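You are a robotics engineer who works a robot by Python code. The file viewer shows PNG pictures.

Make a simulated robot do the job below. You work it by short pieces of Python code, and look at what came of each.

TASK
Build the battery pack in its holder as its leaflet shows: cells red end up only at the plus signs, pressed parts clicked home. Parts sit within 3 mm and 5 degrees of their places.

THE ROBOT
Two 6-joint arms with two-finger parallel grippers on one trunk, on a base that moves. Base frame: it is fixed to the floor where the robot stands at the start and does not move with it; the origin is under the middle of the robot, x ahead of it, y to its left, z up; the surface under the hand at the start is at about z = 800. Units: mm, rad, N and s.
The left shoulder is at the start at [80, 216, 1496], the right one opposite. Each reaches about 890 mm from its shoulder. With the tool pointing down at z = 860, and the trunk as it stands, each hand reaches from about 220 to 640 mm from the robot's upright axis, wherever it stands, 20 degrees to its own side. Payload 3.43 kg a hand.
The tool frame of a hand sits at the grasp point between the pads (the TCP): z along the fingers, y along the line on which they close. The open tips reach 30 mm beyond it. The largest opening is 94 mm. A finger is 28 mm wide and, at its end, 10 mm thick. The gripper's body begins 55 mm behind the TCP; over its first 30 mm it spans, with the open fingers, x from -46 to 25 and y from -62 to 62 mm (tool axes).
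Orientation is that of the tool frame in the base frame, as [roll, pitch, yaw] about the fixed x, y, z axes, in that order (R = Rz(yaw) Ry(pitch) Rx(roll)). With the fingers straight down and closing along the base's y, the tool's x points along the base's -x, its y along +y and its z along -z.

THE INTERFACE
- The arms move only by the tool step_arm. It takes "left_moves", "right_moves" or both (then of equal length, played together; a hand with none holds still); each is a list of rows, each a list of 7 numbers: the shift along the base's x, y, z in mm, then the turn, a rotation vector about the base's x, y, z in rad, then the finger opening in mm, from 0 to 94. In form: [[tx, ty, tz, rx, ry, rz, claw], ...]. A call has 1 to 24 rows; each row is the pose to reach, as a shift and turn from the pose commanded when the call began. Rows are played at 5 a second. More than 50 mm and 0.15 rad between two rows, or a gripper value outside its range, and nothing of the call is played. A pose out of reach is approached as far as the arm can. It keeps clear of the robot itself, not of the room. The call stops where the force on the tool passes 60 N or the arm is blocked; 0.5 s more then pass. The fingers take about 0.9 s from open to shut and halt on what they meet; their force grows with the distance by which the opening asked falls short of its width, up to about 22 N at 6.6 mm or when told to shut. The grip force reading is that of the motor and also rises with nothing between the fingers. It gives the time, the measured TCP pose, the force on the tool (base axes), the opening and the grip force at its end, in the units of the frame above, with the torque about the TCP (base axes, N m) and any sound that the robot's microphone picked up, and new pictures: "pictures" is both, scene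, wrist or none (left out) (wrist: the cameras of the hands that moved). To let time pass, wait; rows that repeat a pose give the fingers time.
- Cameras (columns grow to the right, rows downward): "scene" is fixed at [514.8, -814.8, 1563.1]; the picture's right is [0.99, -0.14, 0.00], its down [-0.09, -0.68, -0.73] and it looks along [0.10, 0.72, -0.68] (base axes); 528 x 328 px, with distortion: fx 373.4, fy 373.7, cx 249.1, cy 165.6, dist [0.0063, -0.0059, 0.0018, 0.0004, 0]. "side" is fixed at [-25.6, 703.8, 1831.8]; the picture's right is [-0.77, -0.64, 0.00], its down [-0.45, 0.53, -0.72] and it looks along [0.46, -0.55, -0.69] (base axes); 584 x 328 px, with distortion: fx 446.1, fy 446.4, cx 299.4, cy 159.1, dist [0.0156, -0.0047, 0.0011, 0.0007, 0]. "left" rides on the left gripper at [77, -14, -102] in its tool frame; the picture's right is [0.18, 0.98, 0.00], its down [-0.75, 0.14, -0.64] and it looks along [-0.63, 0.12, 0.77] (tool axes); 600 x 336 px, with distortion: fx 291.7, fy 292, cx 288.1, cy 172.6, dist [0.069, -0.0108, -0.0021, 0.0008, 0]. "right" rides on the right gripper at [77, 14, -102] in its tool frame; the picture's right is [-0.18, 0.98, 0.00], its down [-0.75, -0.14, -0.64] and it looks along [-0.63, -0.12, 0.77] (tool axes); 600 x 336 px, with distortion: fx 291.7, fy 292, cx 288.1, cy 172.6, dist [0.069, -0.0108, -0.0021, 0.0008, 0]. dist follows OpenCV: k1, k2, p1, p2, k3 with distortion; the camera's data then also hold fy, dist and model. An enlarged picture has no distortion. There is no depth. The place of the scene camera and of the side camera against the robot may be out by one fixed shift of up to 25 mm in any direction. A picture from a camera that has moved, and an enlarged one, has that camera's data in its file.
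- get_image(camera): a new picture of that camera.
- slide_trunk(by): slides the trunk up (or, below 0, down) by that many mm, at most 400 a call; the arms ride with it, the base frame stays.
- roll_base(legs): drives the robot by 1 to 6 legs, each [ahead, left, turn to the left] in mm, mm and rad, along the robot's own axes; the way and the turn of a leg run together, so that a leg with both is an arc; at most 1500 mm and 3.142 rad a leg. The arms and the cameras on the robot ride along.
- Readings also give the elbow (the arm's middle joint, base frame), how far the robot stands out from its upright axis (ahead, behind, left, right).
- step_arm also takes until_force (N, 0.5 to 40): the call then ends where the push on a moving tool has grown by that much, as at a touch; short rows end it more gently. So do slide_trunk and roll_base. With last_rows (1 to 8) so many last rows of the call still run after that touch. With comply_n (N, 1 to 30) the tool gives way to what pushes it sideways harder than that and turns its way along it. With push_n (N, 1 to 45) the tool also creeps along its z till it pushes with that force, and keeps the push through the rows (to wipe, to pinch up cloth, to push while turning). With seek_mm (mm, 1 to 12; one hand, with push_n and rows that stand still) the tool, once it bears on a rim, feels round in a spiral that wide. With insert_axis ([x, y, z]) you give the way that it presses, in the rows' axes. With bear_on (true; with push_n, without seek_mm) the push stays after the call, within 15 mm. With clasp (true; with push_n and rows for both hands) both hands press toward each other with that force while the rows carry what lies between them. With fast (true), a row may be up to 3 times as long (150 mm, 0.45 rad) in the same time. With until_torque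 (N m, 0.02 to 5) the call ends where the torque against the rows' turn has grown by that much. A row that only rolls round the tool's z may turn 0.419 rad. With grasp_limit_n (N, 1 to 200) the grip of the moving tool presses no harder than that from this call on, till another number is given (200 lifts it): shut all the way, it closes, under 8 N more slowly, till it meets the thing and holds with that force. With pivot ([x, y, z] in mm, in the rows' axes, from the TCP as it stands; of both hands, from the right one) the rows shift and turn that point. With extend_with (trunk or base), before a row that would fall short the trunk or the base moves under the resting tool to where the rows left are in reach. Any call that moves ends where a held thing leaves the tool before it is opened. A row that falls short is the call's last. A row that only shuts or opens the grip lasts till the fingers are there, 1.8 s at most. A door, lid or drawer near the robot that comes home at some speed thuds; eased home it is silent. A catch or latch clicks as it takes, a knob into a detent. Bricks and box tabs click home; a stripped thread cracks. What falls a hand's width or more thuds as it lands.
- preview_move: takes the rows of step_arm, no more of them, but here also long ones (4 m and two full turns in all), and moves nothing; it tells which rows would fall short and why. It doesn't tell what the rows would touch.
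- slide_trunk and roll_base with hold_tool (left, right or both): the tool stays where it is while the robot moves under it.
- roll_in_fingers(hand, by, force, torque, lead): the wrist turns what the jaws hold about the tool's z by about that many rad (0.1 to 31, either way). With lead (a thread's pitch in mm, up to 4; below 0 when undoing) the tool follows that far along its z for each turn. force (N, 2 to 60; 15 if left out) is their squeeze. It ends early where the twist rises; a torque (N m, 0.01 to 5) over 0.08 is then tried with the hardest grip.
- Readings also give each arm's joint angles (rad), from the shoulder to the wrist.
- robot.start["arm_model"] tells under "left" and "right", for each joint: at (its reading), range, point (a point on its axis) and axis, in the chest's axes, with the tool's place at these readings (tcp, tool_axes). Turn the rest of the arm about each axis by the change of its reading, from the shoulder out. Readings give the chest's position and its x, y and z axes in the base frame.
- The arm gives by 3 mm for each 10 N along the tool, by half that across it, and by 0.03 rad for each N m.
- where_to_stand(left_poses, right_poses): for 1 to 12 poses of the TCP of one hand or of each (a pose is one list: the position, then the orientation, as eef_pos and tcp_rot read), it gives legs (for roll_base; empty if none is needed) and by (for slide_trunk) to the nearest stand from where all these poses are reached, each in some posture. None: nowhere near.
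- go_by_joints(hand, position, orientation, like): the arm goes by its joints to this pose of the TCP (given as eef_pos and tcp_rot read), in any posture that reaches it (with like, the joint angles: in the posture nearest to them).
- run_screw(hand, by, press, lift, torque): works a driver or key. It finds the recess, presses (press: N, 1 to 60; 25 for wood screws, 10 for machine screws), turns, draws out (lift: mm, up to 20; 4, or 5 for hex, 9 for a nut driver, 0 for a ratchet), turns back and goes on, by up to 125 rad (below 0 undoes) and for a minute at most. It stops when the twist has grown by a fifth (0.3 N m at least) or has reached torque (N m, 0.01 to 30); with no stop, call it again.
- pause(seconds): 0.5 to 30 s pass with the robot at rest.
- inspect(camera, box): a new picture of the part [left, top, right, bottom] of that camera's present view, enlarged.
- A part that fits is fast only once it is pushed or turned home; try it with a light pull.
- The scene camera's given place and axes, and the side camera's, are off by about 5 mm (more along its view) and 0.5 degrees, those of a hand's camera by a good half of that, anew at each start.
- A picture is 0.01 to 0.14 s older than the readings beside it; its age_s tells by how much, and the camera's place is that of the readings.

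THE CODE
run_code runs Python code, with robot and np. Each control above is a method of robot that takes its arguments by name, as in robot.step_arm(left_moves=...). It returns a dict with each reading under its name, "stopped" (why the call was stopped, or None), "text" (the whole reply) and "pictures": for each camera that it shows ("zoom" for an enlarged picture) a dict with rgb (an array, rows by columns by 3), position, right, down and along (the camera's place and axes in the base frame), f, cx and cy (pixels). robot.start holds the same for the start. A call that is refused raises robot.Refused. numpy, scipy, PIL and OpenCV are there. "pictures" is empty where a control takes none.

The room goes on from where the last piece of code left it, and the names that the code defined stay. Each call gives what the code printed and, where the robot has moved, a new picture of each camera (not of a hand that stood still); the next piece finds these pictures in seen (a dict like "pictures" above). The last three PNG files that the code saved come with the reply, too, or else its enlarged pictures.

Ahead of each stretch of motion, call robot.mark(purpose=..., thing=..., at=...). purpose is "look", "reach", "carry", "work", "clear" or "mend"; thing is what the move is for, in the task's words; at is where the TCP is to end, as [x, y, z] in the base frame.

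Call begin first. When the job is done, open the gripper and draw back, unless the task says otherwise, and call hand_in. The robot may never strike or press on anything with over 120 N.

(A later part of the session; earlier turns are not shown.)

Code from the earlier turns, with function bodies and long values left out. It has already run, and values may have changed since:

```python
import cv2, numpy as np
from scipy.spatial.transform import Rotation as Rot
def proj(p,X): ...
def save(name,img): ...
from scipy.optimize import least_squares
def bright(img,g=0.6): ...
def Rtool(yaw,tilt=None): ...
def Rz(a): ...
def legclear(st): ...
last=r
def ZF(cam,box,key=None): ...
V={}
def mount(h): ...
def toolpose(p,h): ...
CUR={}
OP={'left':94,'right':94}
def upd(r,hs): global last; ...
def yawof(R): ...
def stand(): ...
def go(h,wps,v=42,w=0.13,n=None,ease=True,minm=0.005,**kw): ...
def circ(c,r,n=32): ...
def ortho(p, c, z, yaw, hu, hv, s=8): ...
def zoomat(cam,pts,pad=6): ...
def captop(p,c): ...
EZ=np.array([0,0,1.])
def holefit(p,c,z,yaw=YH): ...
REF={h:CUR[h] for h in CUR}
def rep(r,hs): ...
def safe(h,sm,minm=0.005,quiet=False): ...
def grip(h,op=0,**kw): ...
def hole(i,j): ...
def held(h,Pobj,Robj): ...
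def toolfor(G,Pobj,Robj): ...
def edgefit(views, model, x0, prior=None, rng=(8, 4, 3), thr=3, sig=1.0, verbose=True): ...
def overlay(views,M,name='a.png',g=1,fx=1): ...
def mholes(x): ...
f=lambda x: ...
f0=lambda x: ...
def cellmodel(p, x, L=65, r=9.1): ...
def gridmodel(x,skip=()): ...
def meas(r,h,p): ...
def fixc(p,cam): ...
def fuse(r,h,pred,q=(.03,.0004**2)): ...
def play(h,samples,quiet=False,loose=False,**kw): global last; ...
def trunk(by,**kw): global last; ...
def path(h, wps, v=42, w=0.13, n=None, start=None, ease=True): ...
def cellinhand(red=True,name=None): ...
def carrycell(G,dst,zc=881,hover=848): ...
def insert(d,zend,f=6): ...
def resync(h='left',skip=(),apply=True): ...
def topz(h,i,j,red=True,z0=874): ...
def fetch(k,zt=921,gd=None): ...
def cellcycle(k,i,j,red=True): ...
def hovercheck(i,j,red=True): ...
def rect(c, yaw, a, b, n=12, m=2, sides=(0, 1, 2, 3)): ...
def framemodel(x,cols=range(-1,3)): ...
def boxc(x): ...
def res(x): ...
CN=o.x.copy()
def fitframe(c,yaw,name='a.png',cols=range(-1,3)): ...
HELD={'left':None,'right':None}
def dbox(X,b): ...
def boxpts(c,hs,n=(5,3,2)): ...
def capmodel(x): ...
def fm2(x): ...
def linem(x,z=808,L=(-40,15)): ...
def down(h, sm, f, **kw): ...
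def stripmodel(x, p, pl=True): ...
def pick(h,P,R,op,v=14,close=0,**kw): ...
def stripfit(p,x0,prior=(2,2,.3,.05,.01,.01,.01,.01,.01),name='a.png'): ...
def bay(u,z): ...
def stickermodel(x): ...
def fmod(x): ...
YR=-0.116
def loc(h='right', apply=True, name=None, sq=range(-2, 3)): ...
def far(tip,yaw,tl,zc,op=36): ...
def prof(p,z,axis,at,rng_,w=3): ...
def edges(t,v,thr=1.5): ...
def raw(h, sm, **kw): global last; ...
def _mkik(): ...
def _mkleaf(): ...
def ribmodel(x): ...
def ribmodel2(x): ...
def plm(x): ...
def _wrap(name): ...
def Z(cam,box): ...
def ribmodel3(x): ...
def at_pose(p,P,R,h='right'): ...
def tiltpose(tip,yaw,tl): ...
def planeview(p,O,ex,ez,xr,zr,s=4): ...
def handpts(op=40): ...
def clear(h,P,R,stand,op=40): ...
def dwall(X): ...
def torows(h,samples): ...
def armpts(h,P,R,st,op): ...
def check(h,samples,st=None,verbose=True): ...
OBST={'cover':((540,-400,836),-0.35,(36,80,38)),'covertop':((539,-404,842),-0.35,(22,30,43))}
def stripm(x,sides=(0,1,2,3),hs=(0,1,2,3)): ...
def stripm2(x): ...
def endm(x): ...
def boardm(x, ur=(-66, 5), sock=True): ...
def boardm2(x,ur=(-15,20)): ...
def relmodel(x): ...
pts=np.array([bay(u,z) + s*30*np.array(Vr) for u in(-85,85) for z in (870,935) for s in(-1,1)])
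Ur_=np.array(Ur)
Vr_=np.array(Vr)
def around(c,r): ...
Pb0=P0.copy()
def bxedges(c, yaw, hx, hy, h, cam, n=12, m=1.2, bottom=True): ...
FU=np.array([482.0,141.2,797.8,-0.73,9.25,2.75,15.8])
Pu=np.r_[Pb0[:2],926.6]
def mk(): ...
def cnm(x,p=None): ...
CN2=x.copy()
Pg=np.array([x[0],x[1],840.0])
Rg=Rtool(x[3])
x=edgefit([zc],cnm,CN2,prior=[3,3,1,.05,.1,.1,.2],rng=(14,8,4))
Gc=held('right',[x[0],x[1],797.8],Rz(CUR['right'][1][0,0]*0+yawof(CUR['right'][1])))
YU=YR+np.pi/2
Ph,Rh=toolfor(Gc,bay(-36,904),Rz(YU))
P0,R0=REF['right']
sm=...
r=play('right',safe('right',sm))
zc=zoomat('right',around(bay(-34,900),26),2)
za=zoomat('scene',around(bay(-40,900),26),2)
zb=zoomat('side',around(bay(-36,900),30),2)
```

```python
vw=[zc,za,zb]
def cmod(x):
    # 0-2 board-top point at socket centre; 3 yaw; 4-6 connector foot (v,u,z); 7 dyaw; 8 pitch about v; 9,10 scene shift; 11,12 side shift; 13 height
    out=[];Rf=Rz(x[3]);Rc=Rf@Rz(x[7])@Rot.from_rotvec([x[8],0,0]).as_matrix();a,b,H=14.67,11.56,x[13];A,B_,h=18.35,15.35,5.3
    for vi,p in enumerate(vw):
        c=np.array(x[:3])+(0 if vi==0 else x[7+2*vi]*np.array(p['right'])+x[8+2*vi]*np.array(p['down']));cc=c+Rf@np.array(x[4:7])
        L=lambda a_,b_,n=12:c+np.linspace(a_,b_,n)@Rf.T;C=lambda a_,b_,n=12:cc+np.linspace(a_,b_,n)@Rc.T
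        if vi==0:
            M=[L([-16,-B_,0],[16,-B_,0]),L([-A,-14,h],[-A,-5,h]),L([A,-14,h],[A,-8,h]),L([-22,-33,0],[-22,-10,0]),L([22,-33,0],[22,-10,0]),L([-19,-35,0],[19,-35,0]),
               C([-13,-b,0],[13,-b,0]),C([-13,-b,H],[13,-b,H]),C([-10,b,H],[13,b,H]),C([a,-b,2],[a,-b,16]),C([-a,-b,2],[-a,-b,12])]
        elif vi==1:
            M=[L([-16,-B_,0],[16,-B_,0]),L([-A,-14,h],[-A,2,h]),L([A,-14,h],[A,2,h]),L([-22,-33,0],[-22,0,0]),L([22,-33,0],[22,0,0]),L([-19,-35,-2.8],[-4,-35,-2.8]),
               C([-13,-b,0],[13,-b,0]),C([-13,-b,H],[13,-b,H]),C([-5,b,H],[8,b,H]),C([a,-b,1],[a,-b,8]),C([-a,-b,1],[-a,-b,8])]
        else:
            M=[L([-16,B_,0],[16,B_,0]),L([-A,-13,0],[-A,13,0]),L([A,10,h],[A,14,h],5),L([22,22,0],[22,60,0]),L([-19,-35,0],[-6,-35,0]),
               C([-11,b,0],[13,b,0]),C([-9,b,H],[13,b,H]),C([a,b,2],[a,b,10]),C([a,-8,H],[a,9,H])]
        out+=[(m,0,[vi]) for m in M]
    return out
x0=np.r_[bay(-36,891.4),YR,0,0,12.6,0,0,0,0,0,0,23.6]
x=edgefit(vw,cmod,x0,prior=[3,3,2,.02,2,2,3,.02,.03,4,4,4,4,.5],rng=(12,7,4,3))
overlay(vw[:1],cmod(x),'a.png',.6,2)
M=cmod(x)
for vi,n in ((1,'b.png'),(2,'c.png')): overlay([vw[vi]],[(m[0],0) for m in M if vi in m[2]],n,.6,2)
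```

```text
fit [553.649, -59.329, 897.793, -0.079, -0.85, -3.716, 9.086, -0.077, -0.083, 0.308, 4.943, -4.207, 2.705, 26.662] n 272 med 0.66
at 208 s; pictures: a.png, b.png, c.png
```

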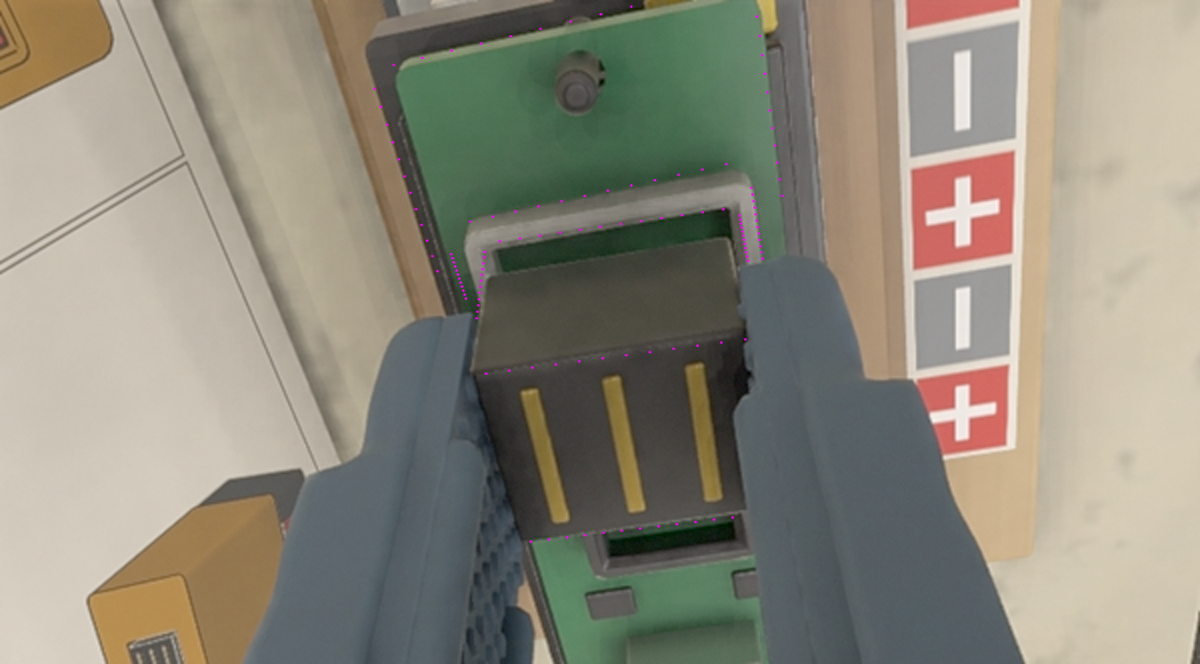

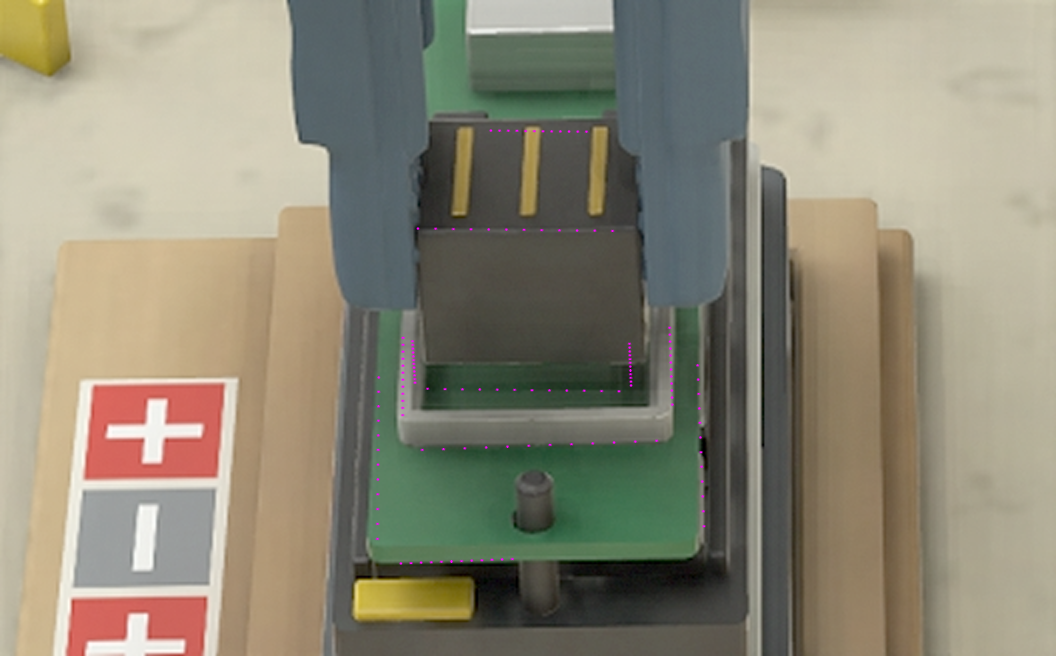

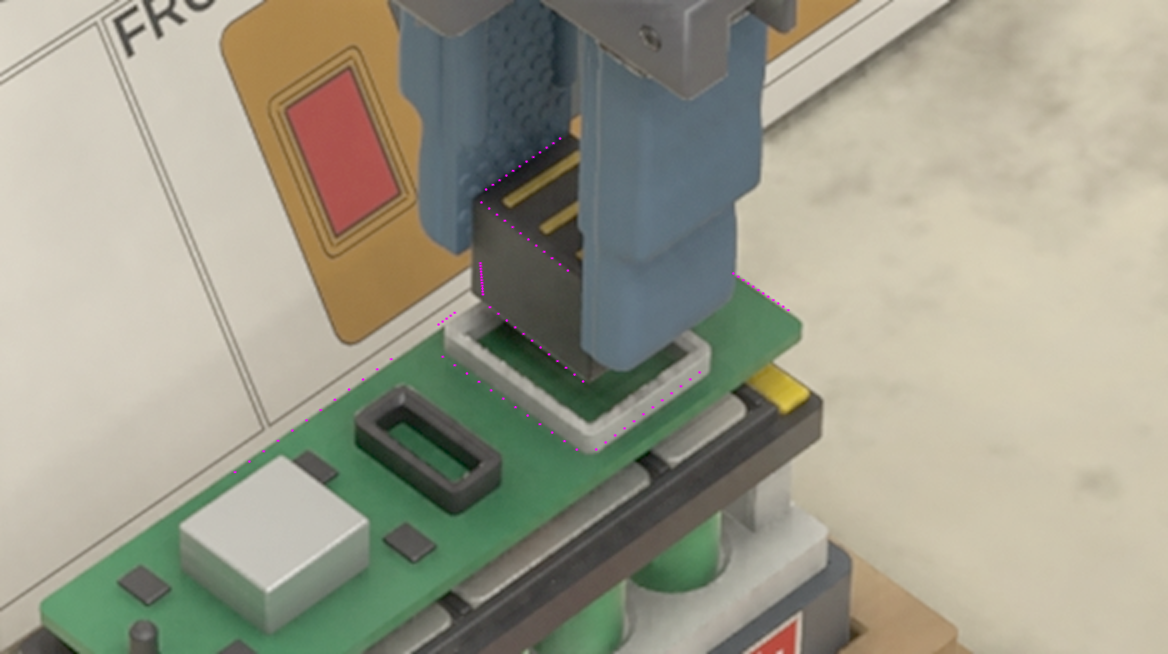

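```python
a,b,A,B_=14.67,11.56,18.35,15.35
obs=[(0,'c',(a,-b,0),(489,279)),(0,'c',(-a,-b,0),(727,237)),(0,'c',(a,-b,1),(474,369)),(0,'c',(-a,-b,1),(742,326)),(0,'s',(A,-B_,0),(469,220)),(0,'s',(-A,-B_,0),(746,170)),(0,'s',(22,-35,0),(397,69)),
(1,'c',(-a,-b,0),(426,363)),(1,'c',(a,-b,0),(646,363)),(1,'c',(-a,-b,1),(418,231)),(1,'c',(a,-b,1),(640,229)),(1,'s',(-A,-B_,0),(400,445)),(1,'s',(A,-B_,0),(672,440)),
(2,'c',(a,b,0),(472,293)),(2,'c',(-a,b,0),(592,381)),(2,'c',(a,b,1),(475,199)),(2,'s',(A,B_,0),(445,349)),(2,'s',(-A,B_,0),(592,456)),(2,'s',(-A,-B_,0),(712,372))]
def rs(x):
    o=[];Rf=Rz(x[3]);Rc=Rf@Rz(x[7])@Rot.from_rotvec([x[8],0,0]).as_matrix()
    for vi,k,q,uv in obs:
        p=vw[vi];c=np.array(x[:3])+(0 if vi==0 else x[7+2*vi]*np.array(p['right'])+x[8+2*vi]*np.array(p['down']))
        X=c+Rf@q if k=='s' else c+Rf@x[4:7]+Rc@(np.array(q)*[1,1,x[13]])
        o+=list(proj(p,X[None])[0]-(np.array(uv)/2-.25))
    return np.r_[o,(x-x0)/[3,3,1,.02,2,2,2,.02,.03,40,40,40,40,.5]]
o=least_squares(rs,x0);x1=o.x;print(x1.round(3).tolist(),np.abs(o.fun).max(), x0[:3])
x=edgefit(vw,cmod,x1,prior=[1,1,.5,.01,2,2,2,.01,.02,4,4,4,4,.5],rng=(3,2,2))
overlay(vw[:1],cmod(x),'a.png',.6,2)
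M=cmod(x)
for vi,n in ((1,'b.png'),(2,'c.png')): overlay([vw[vi]],[(m[0],0) for m in M if vi in m[2]],n,.6,2)
```

```text
[554.016, -55.899, 890.035, -0.118, 0.581, -0.768, 12.132, -0.004, 0.007, 0.084, 1.04, -0.175, -4.092, 23.325] 2.0446253127699947 [554.23 -58.21 891.4 ]
fit [554.002, -56.55, 891.435, -0.111, 0.84, -0.841, 11.595, -0.021, -0.014, -0.498, 1.846, -0.882, -2.792, 24.182] n 299 med 0.27
at 208 s; pictures: a.png, b.png, c.png
```

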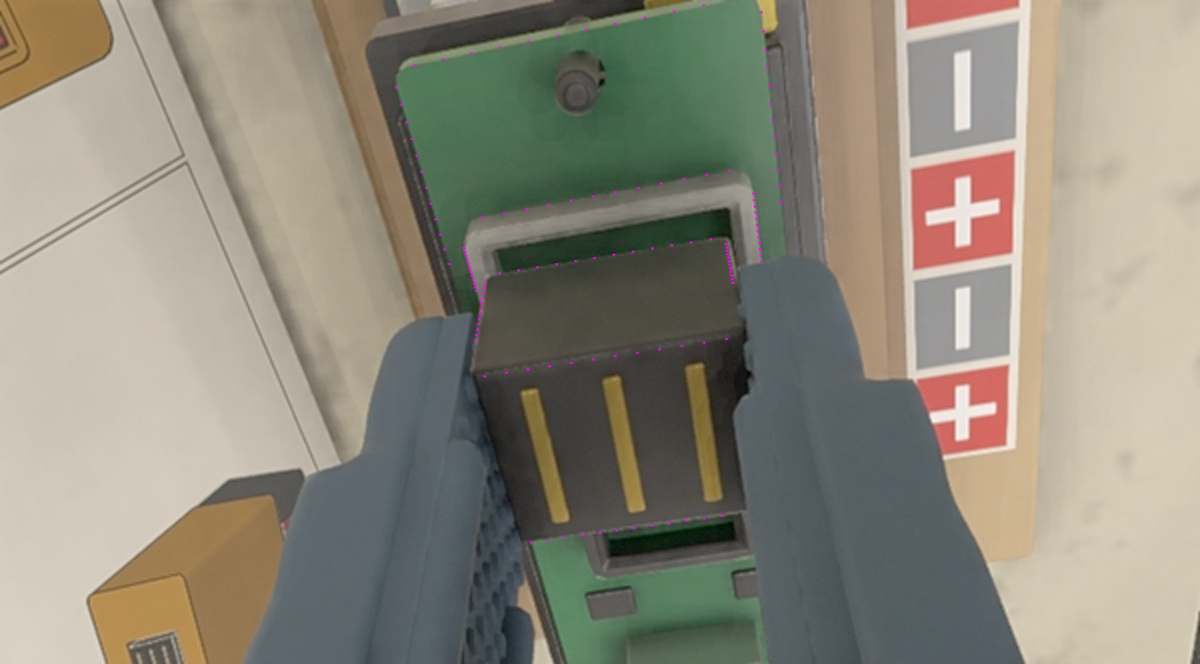

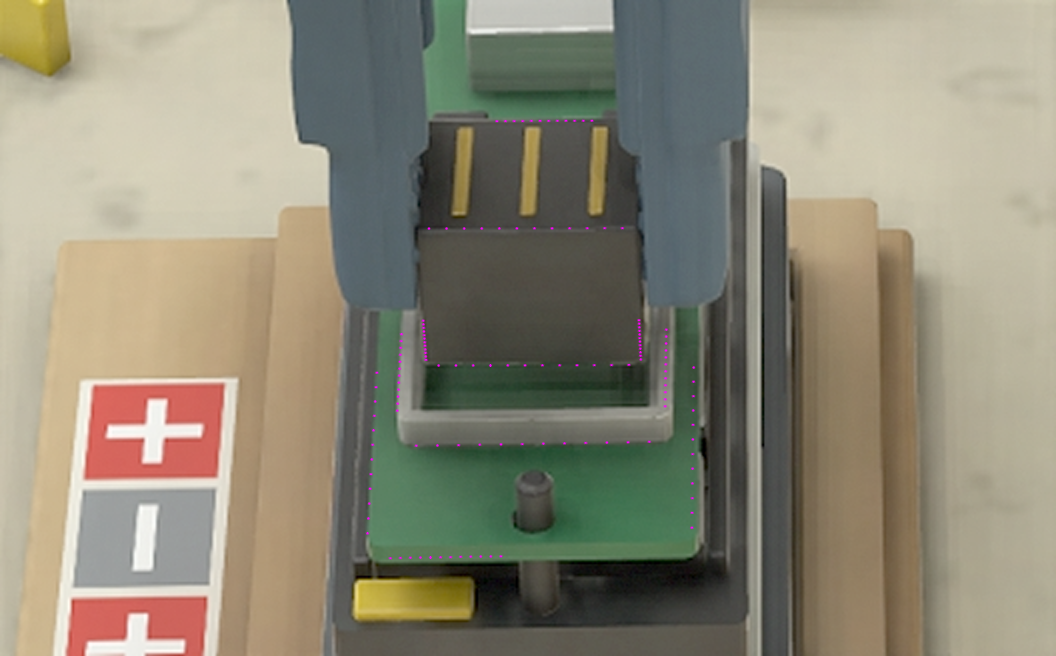

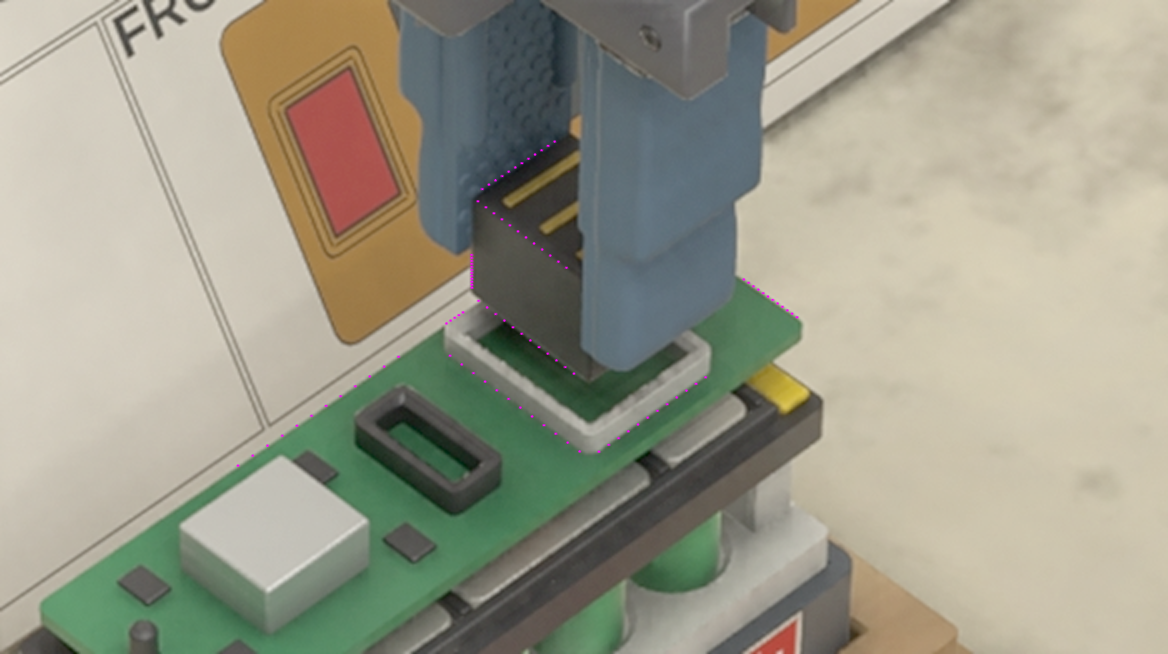

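```python
P0,R0=REF['right']
P1=P0-0.7*Vr_+0.8*Ur_;R1=Rz(0.012)@R0
robot.mark(purpose='carry',thing='connector',at=[float(P1[0]),float(P1[1]),934.4])
sm=[(P1-EZ*d,R1,0) for d in (2.5,5,7,9,11,12.5,14)]
r=down('right',sm,4)
def look3(c,rh=22,rs_=24,h='right'):
    global zc,za,zb
    zc=zoomat(h,around(c,rh),2);za=zoomat('scene',around(c,rs_),2); zb=zoomat('side',around(c,rs_+4),2)
    save('a.png',bright(zc['rgb'],.7)); save('b.png',bright(za['rgb'])); save('c.png',bright(zb['rgb']))
look3(bay(-36,898))
```

```text
t 209.9 stopped: stopped in row 7 (right hand): the force on the tool changed by as much as was asked; the commanded pose now lies on the row's line, as far along as the tool got
  right [554.7 -57.6 934.3] yaw 1.469 z-axis [   -0.     0. -1000.] F [-0.8, 0.0, 0.9] T [-0.01, 0.03, 0.04] op 29.1 21.9
    heard: snap
    stopped in row 7 (right hand): the force on the tool changed by as much as was asked; the commanded pose now lies on the row's line, as far along as the tool got
    resid [ 1.1 -0.8  1.9] [-0. -0.  2.]
at 210 s; pictures: scene, right, side, a.png, b.png, c.png
```

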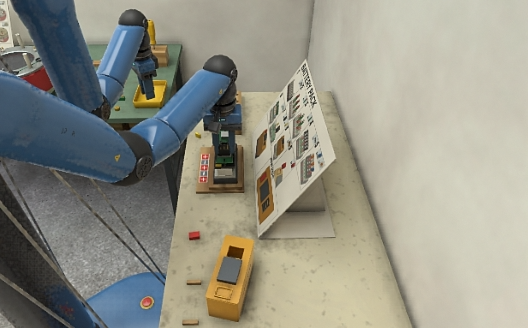

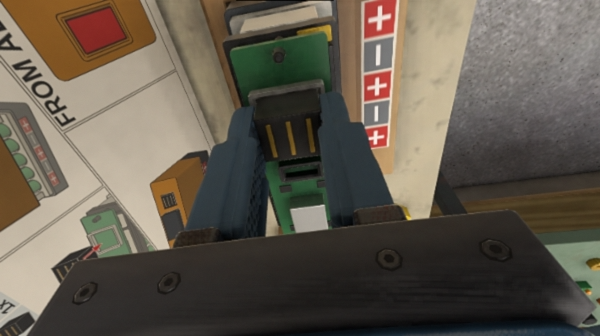

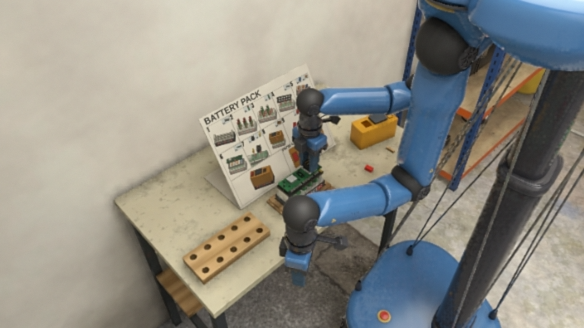

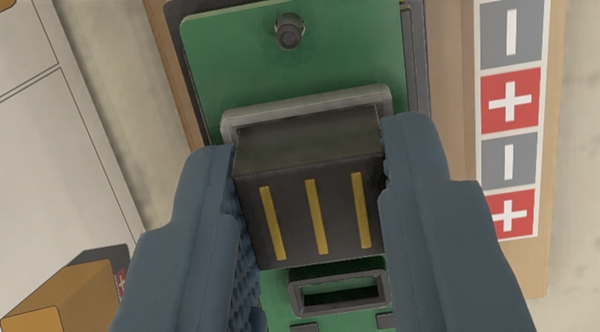

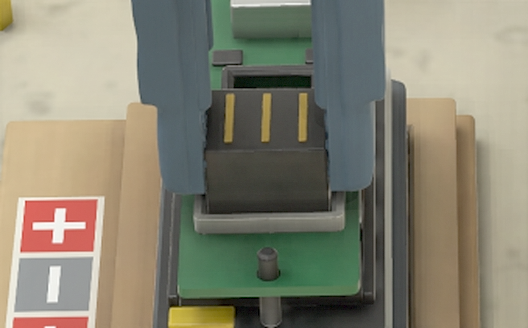

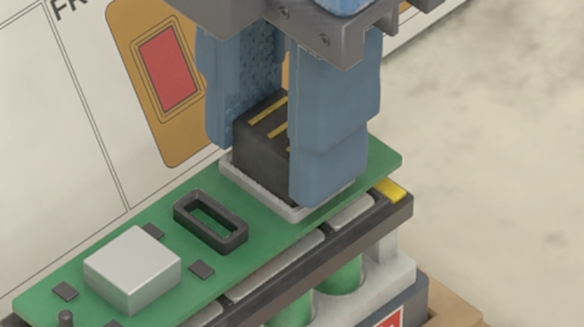

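```python
cp=np.array([[540+a,-400+b,z] for a in(-60,60) for b in(-90,90) for z in(798,885)])
zs1=zoomat('scene',cp,2); zs2=zoomat('side',cp,2)
save('a.png',cv2.resize(bright(zs1['rgb'],.8),None,fx=2,fy=2,interpolation=cv2.INTER_CUBIC)); save('b.png',cv2.resize(bright(zs2['rgb'],.8),None,fx=2,fy=2,interpolation=cv2.INTER_CUBIC)); save('c.png',cv2.resize(bright(V['Rcv']['rgb'],.8),None,fx=2,fy=2,interpolation=cv2.INTER_CUBIC))
```

```text
at 210 s; pictures: a.png, b.png, c.png
```

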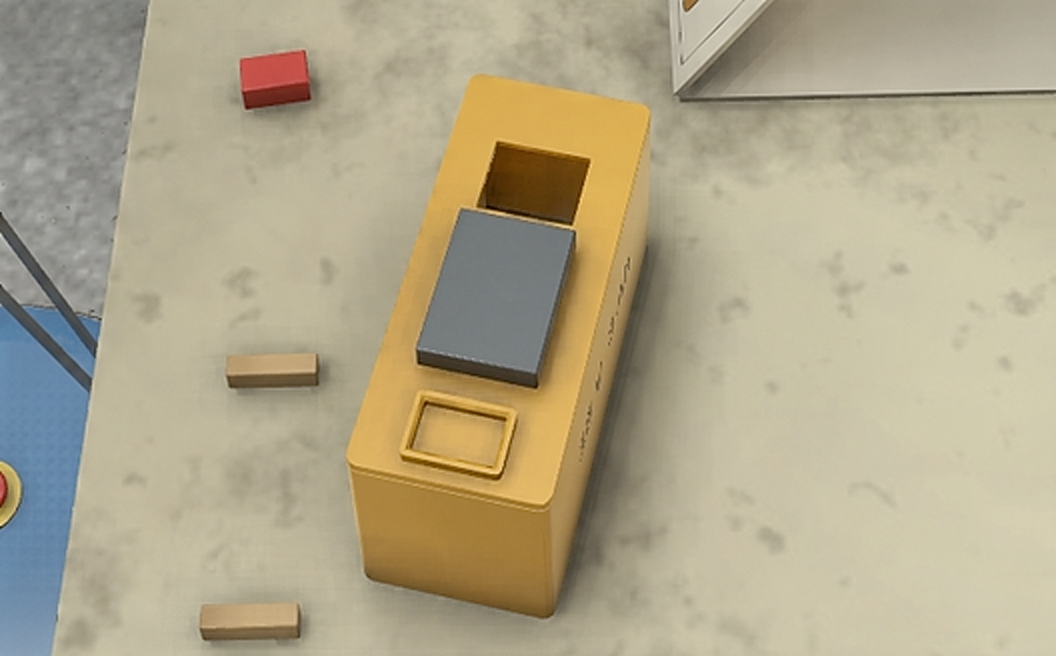

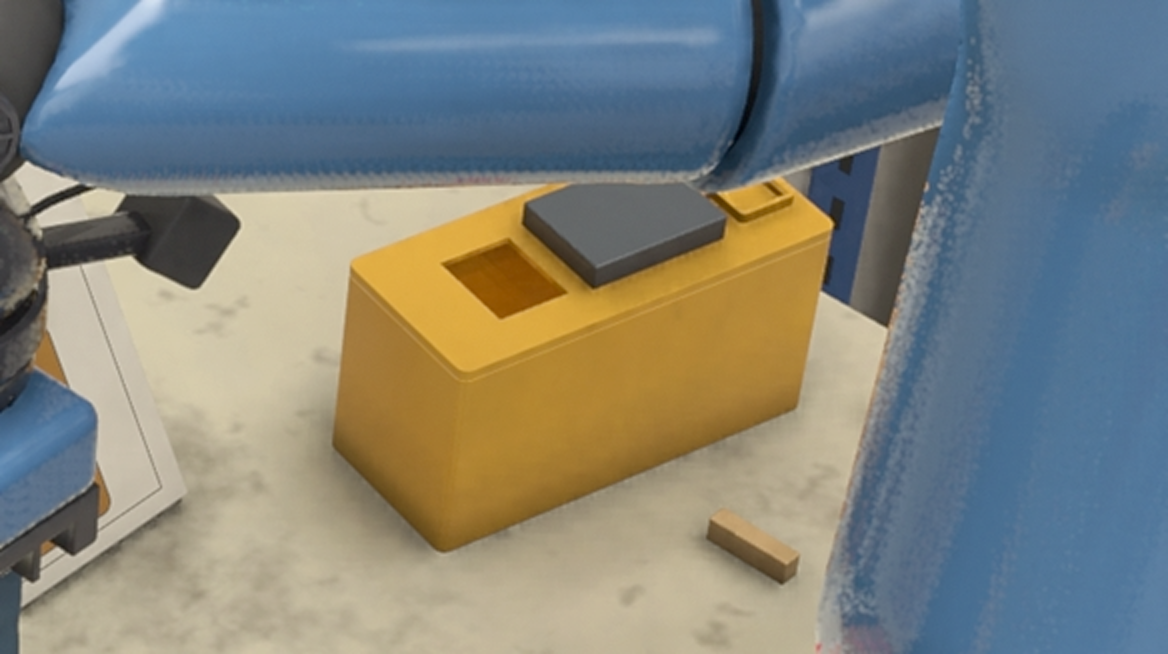

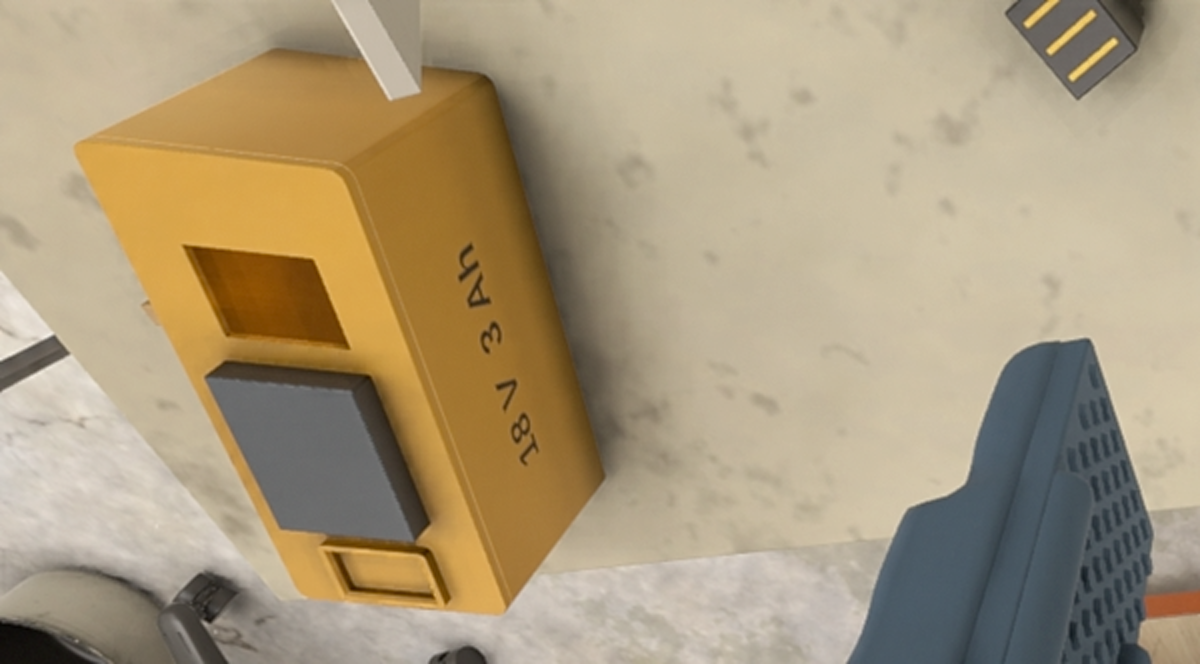

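```python
vw=[V['Rcv'],zs1,zs2]
# cover frame: x across (label side +x now), y toward the connector hole
# x: cx,cy,zb,yaw,A,B,H, hole a,b,yc, block a,b,yc,h, sock a,b,yc,h , shifts(4)
def cpt(x,k,s1,s2,t):
    if k=='o': return np.array([s1*(x[4]-.9),s2*(x[5]-.9),t*x[6]])
    if k=='h': return np.array([s1*x[7],s2*x[8]+x[9],x[6]])
    if k=='b': return np.array([s1*x[10],s2*x[11]+x[12],x[6]+t*x[13]])
    if k=='s': return np.array([s1*x[14],s2*x[15]+x[16],x[6]+t*x[17]])
obs=[(0,'o',-1,1,1,(76,145)),(0,'o',1,1,1,(342,172)),(0,'o',1,-1,1,(503,613)),(0,'o',1,-1,0,(605,478)),(0,'o',1,1,0,(487,75)),(0,'o',-1,1,0,(275,49)),
(0,'h',-1,1,1,(183,246)),(0,'h',1,1,1,(315,260)),(0,'h',1,-1,1,(350,350)),(0,'h',-1,-1,1,(226,337)),(0,'b',-1,1,1,(205,377)),(0,'b',1,1,1,(353,392)),(0,'b',1,-1,1,(415,542)),(0,'b',-1,-1,1,(279,529)),(0,'b',1,1,0,(371,377)),(0,'b',1,-1,0,(430,524)),
(1,'o',-1,1,1,(473,75)),(1,'o',1,1,1,(649,107)),(1,'o',1,-1,1,(547,503)),(1,'o',-1,-1,1,(348,459)),(1,'o',-1,-1,0,(366,576)),(1,'o',1,-1,0,(551,616)),
(1,'h',-1,1,1,(496,141)),(1,'h',1,1,1,(591,158)),(1,'b',-1,1,1,(459,208)),(1,'b',1,1,1,(577,230)),(1,'b',1,-1,1,(538,376)),(1,'b',-1,-1,1,(416,350)),(1,'b',1,-1,0,(538,387)),(1,'s',-1,1,1,(416,389)),(1,'s',1,1,1,(519,408)),(1,'s',1,-1,1,(502,474)),(1,'s',-1,-1,1,(400,453)),(1,'s',1,-1,0,(502,479)),
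(2,'o',1,1,1,(351,264)),(2,'o',-1,1,1,(464,372)),(2,'o',-1,-1,1,(833,224)),(2,'o',-1,1,0,(445,552)),(2,'o',1,1,0,(333,443)),(2,'o',-1,-1,0,(797,408)),
(2,'h',1,1,1,(442,264)),(2,'h',1,-1,1,(509,238)),(2,'h',-1,-1,1,(568,293)),(2,'h',-1,1,1,(501,319)),(2,'b',1,1,1,(524,204)),(2,'b',-1,1,1,(596,268)),(2,'b',-1,-1,1,(726,216)),(2,'b',-1,1,0,(595,287))]
x0=np.array([540,-400,797.8,-.35,33,77,75,17,14,36,20,28,-8,9,17,12,-55,5,0,0,0,0,0,0.])
def rs(x):
    o=[]
    for vi,k,s1,s2,t,uv in obs:
        p=vw[vi];c=np.array(x[:3])+(0 if vi==0 else x[15+3*vi:18+3*vi]@np.array([p['right'],p['down'],p['along']]))
        o+=list(proj(p,(c+Rz(x[3])@cpt(x,k,s1,s2,t))[None])[0]-(np.array(uv)/2-.25))
    return np.r_[o,(x[2]-797.8)/.5,x[18:]/[4,4,10,4,4,10]]
o=least_squares(rs,x0);CV=o.x;print(CV.round(2).tolist(),np.abs(o.fun).max(),np.median(np.abs(o.fun)))
```

```text
[538.94, -395.94, 797.73, -0.36, 32.45, 75.19, 79.35, 16.58, 13.44, 35.57, 19.62, 26.39, -12.15, 9.42, 16.45, 11.0, -59.22, 3.04, -0.43, 1.82, -21.38, -1.13, -0.66, 2.72] 2.2563566251749876 0.3905464253418245
at 210 s; pictures: none, as the robot has not moved
```

```python
P0,R0=REF['right']; Pc0=P0.copy()
OBST['cover']=((539,-396,837.5),-0.36,(33,76,40)); OBST['covertop']=((534.7,-407.3,843),-0.36,(20,27,44))
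robot.mark(purpose='work',thing='connector',at=[float(P0[0]),float(P0[1]),934.0])
r=raw('right',[(P0-EZ*d,R0,0) for d in (2.5,4.5,5.5)])
robot.mark(purpose='clear',thing='connector',at=[float(P0[0]),float(P0[1]),955.0])
r=raw('right',[(P0-EZ*2,R0,0),(P0+EZ*.2,R0,0),(P0+EZ*.2,R0,44)])
assert r['right_opening']>40
HELD['right']=None
Pcv=np.array([CV[0],CV[1],932.]);Rcv=Rtool(CV[3]+np.pi/2)
sm=path('right',[(P0+[0,-2,18],R0,46,18),((552,-120,957),Rtool(1.42),56),((546,-270,950),Rtool(1.3),76),(Pcv,Rcv,84,36)])
check('right',sm)
look3(bay(-36,898))
```

```text
t 210.7 stopped: None
  right [554.7 -57.5 934.2] yaw 1.469 z-axis [    1.     1. -1000.] F [-1.1, -2.1, 11.9] T [-0.13, 0.13, 0.01] op 29.1 21.9
t 211.8 stopped: None
  right [555.  -57.2 933.9] yaw 1.469 z-axis [   -0.     0. -1000.] F [0.2, -0.2, 0.0] T [-0.01, -0.03, 0.0] op 44.1 0.1
rows 11 joint margin 0.036@6 leaf 77@6 wall 305@10 {'cover': (31, 9), 'covertop': (33, 9)}
at 212 s; pictures: scene, right, side, a.png, b.png, c.png
```

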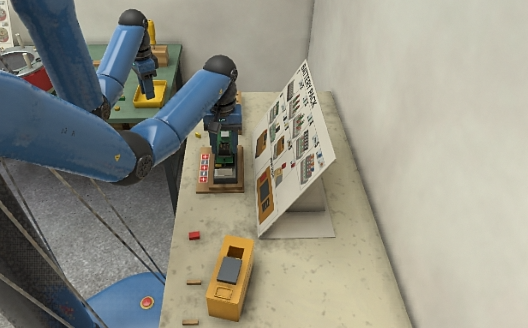

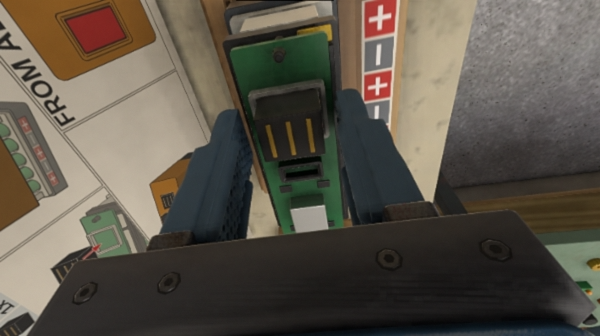

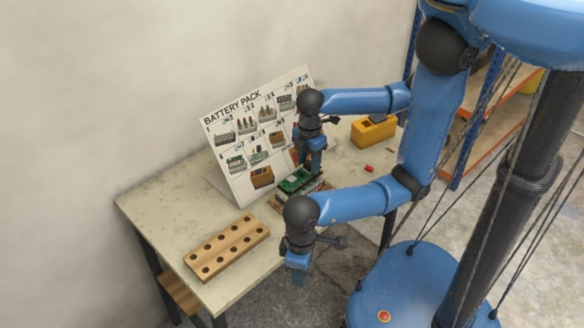

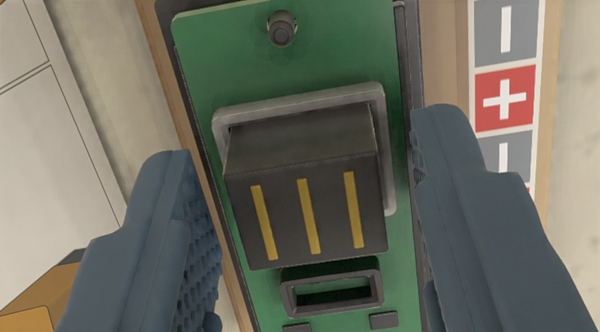

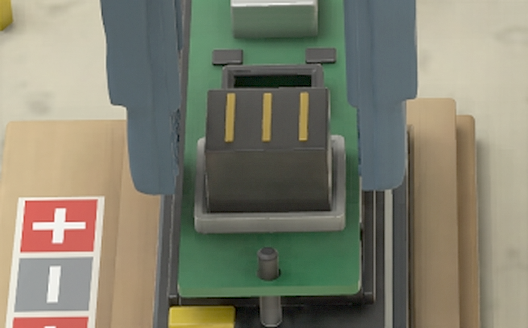

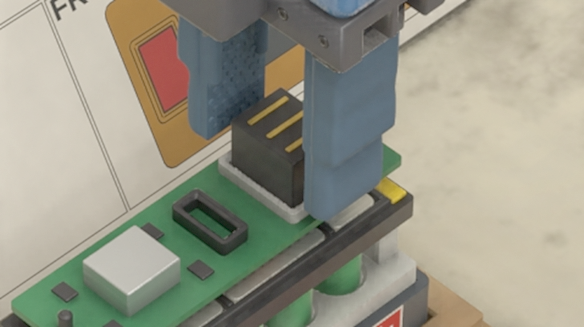

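```python
def play2(smL,smR,**kw):
    global last
    rows={'left':torows('left',smL),'right':torows('right',smR)}
    pv=robot.preview_move(left_moves=rows['left'],right_moves=rows['right'])
    if 'fall' in pv['text'] or 'every row is in reach' not in pv['text']: raise RuntimeError(pv['text'])
    r=robot.step_arm(left_moves=rows['left'],right_moves=rows['right'],pictures='wrist',**kw);last=r
    odd=bool(r['stopped']) or 'out of reach' in r['text']
    for h,s in(('left',smL),('right',smR)):
        OP[h]=s[-1][2];print(h,fuse(r,h,s[-1][:2],(1e4,1.) if odd else (.03,.0004**2)))
    rep(r,['left','right']);return r
HELD['left']=None
smR=sm
Pf=np.array([FU[0],FU[1],860.]);Rf_=Rtool(FU[3])
smL=path('left',[((440,172,900),Rtool(-0.42),24),(Pf,Rf_,22,25)],n=len(smR))
safe('left',smL);safe('right',smR)
print(np.abs(np.diff([yawof(s[1]) for s in smL])).max())
robot.mark(purpose='reach',thing='fuse',at=[float(FU[0]),float(FU[1]),837.0])
r=play2(smL,smR)
zl=zoomat('left',around([FU[0],FU[1],806],13),2);V['Lfu2']=zl
fum=lambda x:[(e,0) for e in bxedges(x[:3],x[3],x[4],x[5],x[6],zl['position'],m=.9)]
x=edgefit([zl],fum,FU,prior=[3,3,1,.05,.3,.2,.5],rng=(14,8,4));overlay([zl],fum(x),'a.png',.8,2)
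```

```text
rows 11 joint margin 0.068@0 leaf 158@10 wall 440@10 {'cover': (377, 10), 'covertop': (411, 4)}
rows 11 joint margin 0.036@6 leaf 77@6 wall 305@10 {'cover': (31, 9), 'covertop': (33, 9)}
0.11965724486263593
left (array([-0.11,  1.08, -0.54]), array([0., 0., 0.]))
right (array([0.15, 0.41, 0.6 ]), array([0., 0., 0.]))
t 214.8 stopped: None
  left [482.  141.6 859.8] yaw -0.729 z-axis [   -0.     0. -1000.] F [-0.1, 0.4, -0.6] T [0.0, 0.0, 0.01] op 22.0 0.1
  right [ 539.  -395.8  932.2] yaw 1.213 z-axis [   -1.     0. -1000.] F [-0.3, 0.2, 0.2] T [-0.02, -0.01, 0.01] op 84.0 0.1
fit [483.224, 138.88, 797.828, -0.729, 9.237, 2.94, 15.501] n 99 med 0.35
at 215 s; pictures: scene, right, left, side, a.png
```

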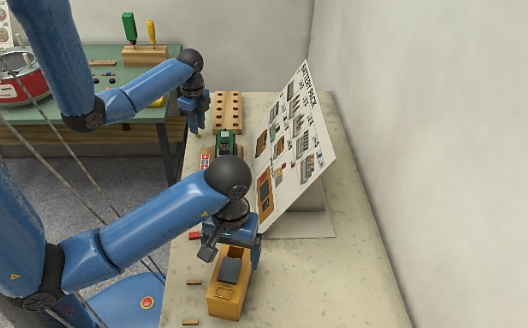

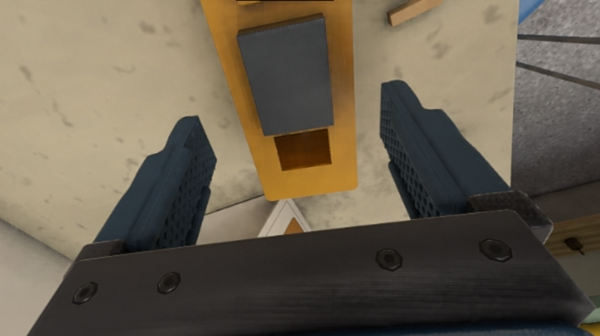

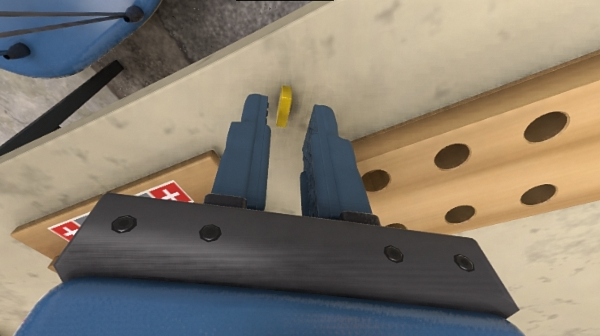

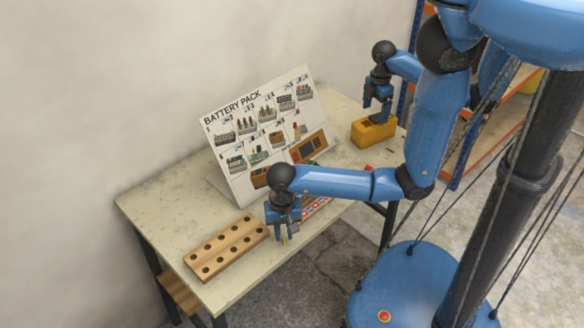

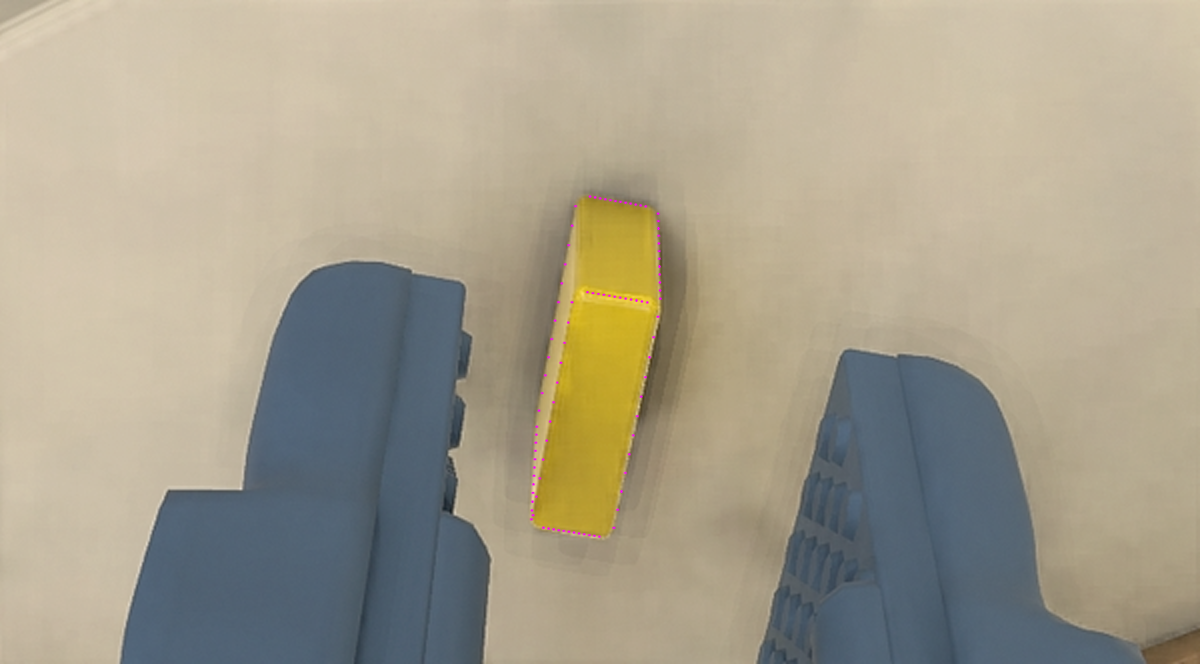

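```python
FU2=x.copy()
za=zoomat('scene',around([483,140,822],26),2); zb=zoomat('side',around([483,140,822],28),2)
def marks(p,P,R,name):
    img=cv2.resize(bright(p['rgb'],.7),None,fx=2,fy=2,interpolation=cv2.INTER_CUBIC)
    for e in bxedges(FU2[:3],FU2[3],*FU2[4:7],p['position']):
        for u in proj(p,e)*2+.5: cv2.circle(img,tuple(np.round(u).astype(int)),1,(255,0,255),-1)
    for s in(-1,1):
        for u in proj(p,np.linspace([-10,s*11,30],[10,s*11,30],9)@R.T+P)*2+.5: cv2.circle(img,tuple(np.round(u).astype(int)),1,(255,0,0),-1)
    save(name,img)
P,R=CUR['left'];marks(za,P,R,'a.png');marks(zb,P,R,'b.png');marks(zl,P,R,'c.png')
```

```text
at 215 s; pictures: a.png, b.png, c.png
```

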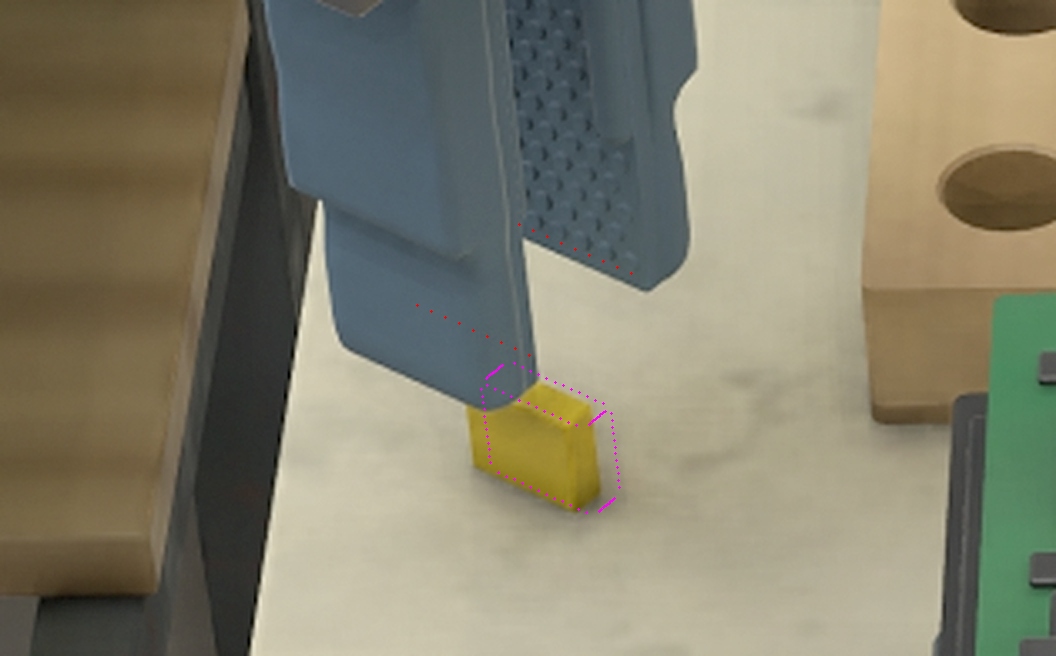

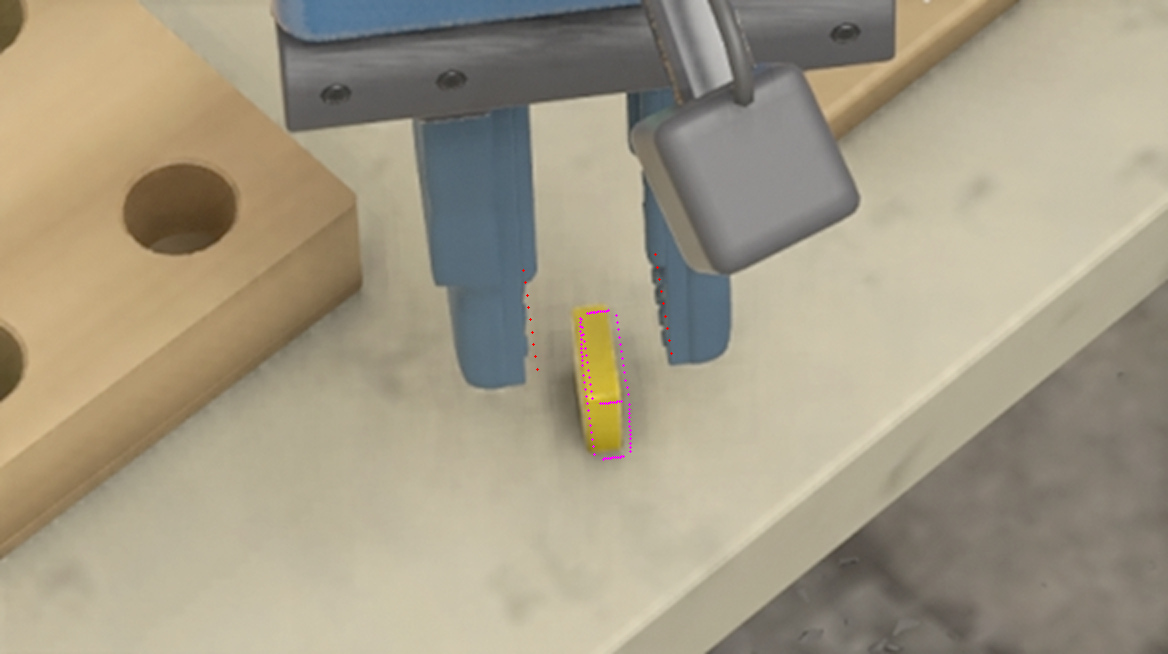

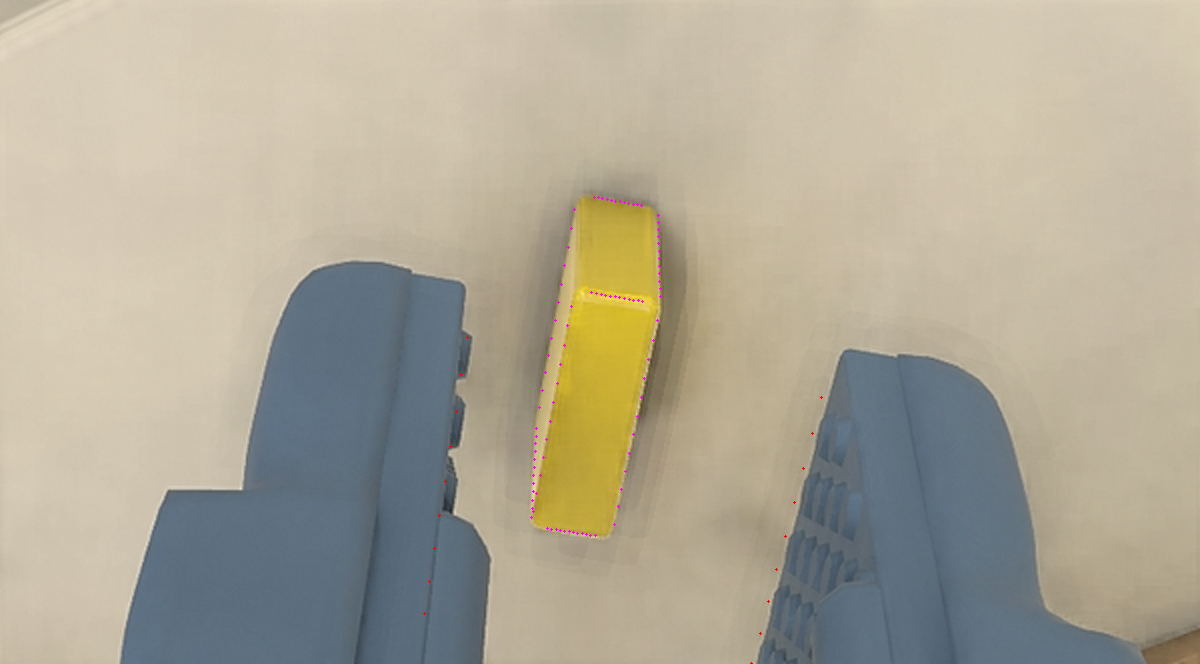

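```python
Pg=np.array([FU2[0],FU2[1],838.2]);Rg=Rtool(FU2[3])
robot.mark(purpose='reach',thing='fuse',at=list(map(float,Pg)))
r=pick('left',Pg,Rg,16,v=10)
zl=zoomat('left',around([FU2[0],FU2[1],806],12),2);V['Lfu3']=zl
za=zoomat('scene',around([483,140,812],22),2); zb=zoomat('side',around([483,140,812],24),2)
P,R=CUR['left'];marks(za,P,R,'a.png');marks(zb,P,R,'b.png');marks(zl,P,R,'c.png')
```

```text
rows 4 joint margin 0.332@0 leaf 154@3 wall 438@0 {'cover': (374, 2), 'covertop': (412, 2)}
t 216.3 stopped: None
  left [483.1 138.8 838.3] yaw -0.729 z-axis [   -0.     0. -1000.] F [0.3, 0.1, 0.5] T [0.04, -0.02, 0.03] op 5.2 22.2
    resid [-0.3 -0.1  0.4] [ 0.  2. -0.]
at 216 s; pictures: scene, left, side, a.png, b.png, c.png
```

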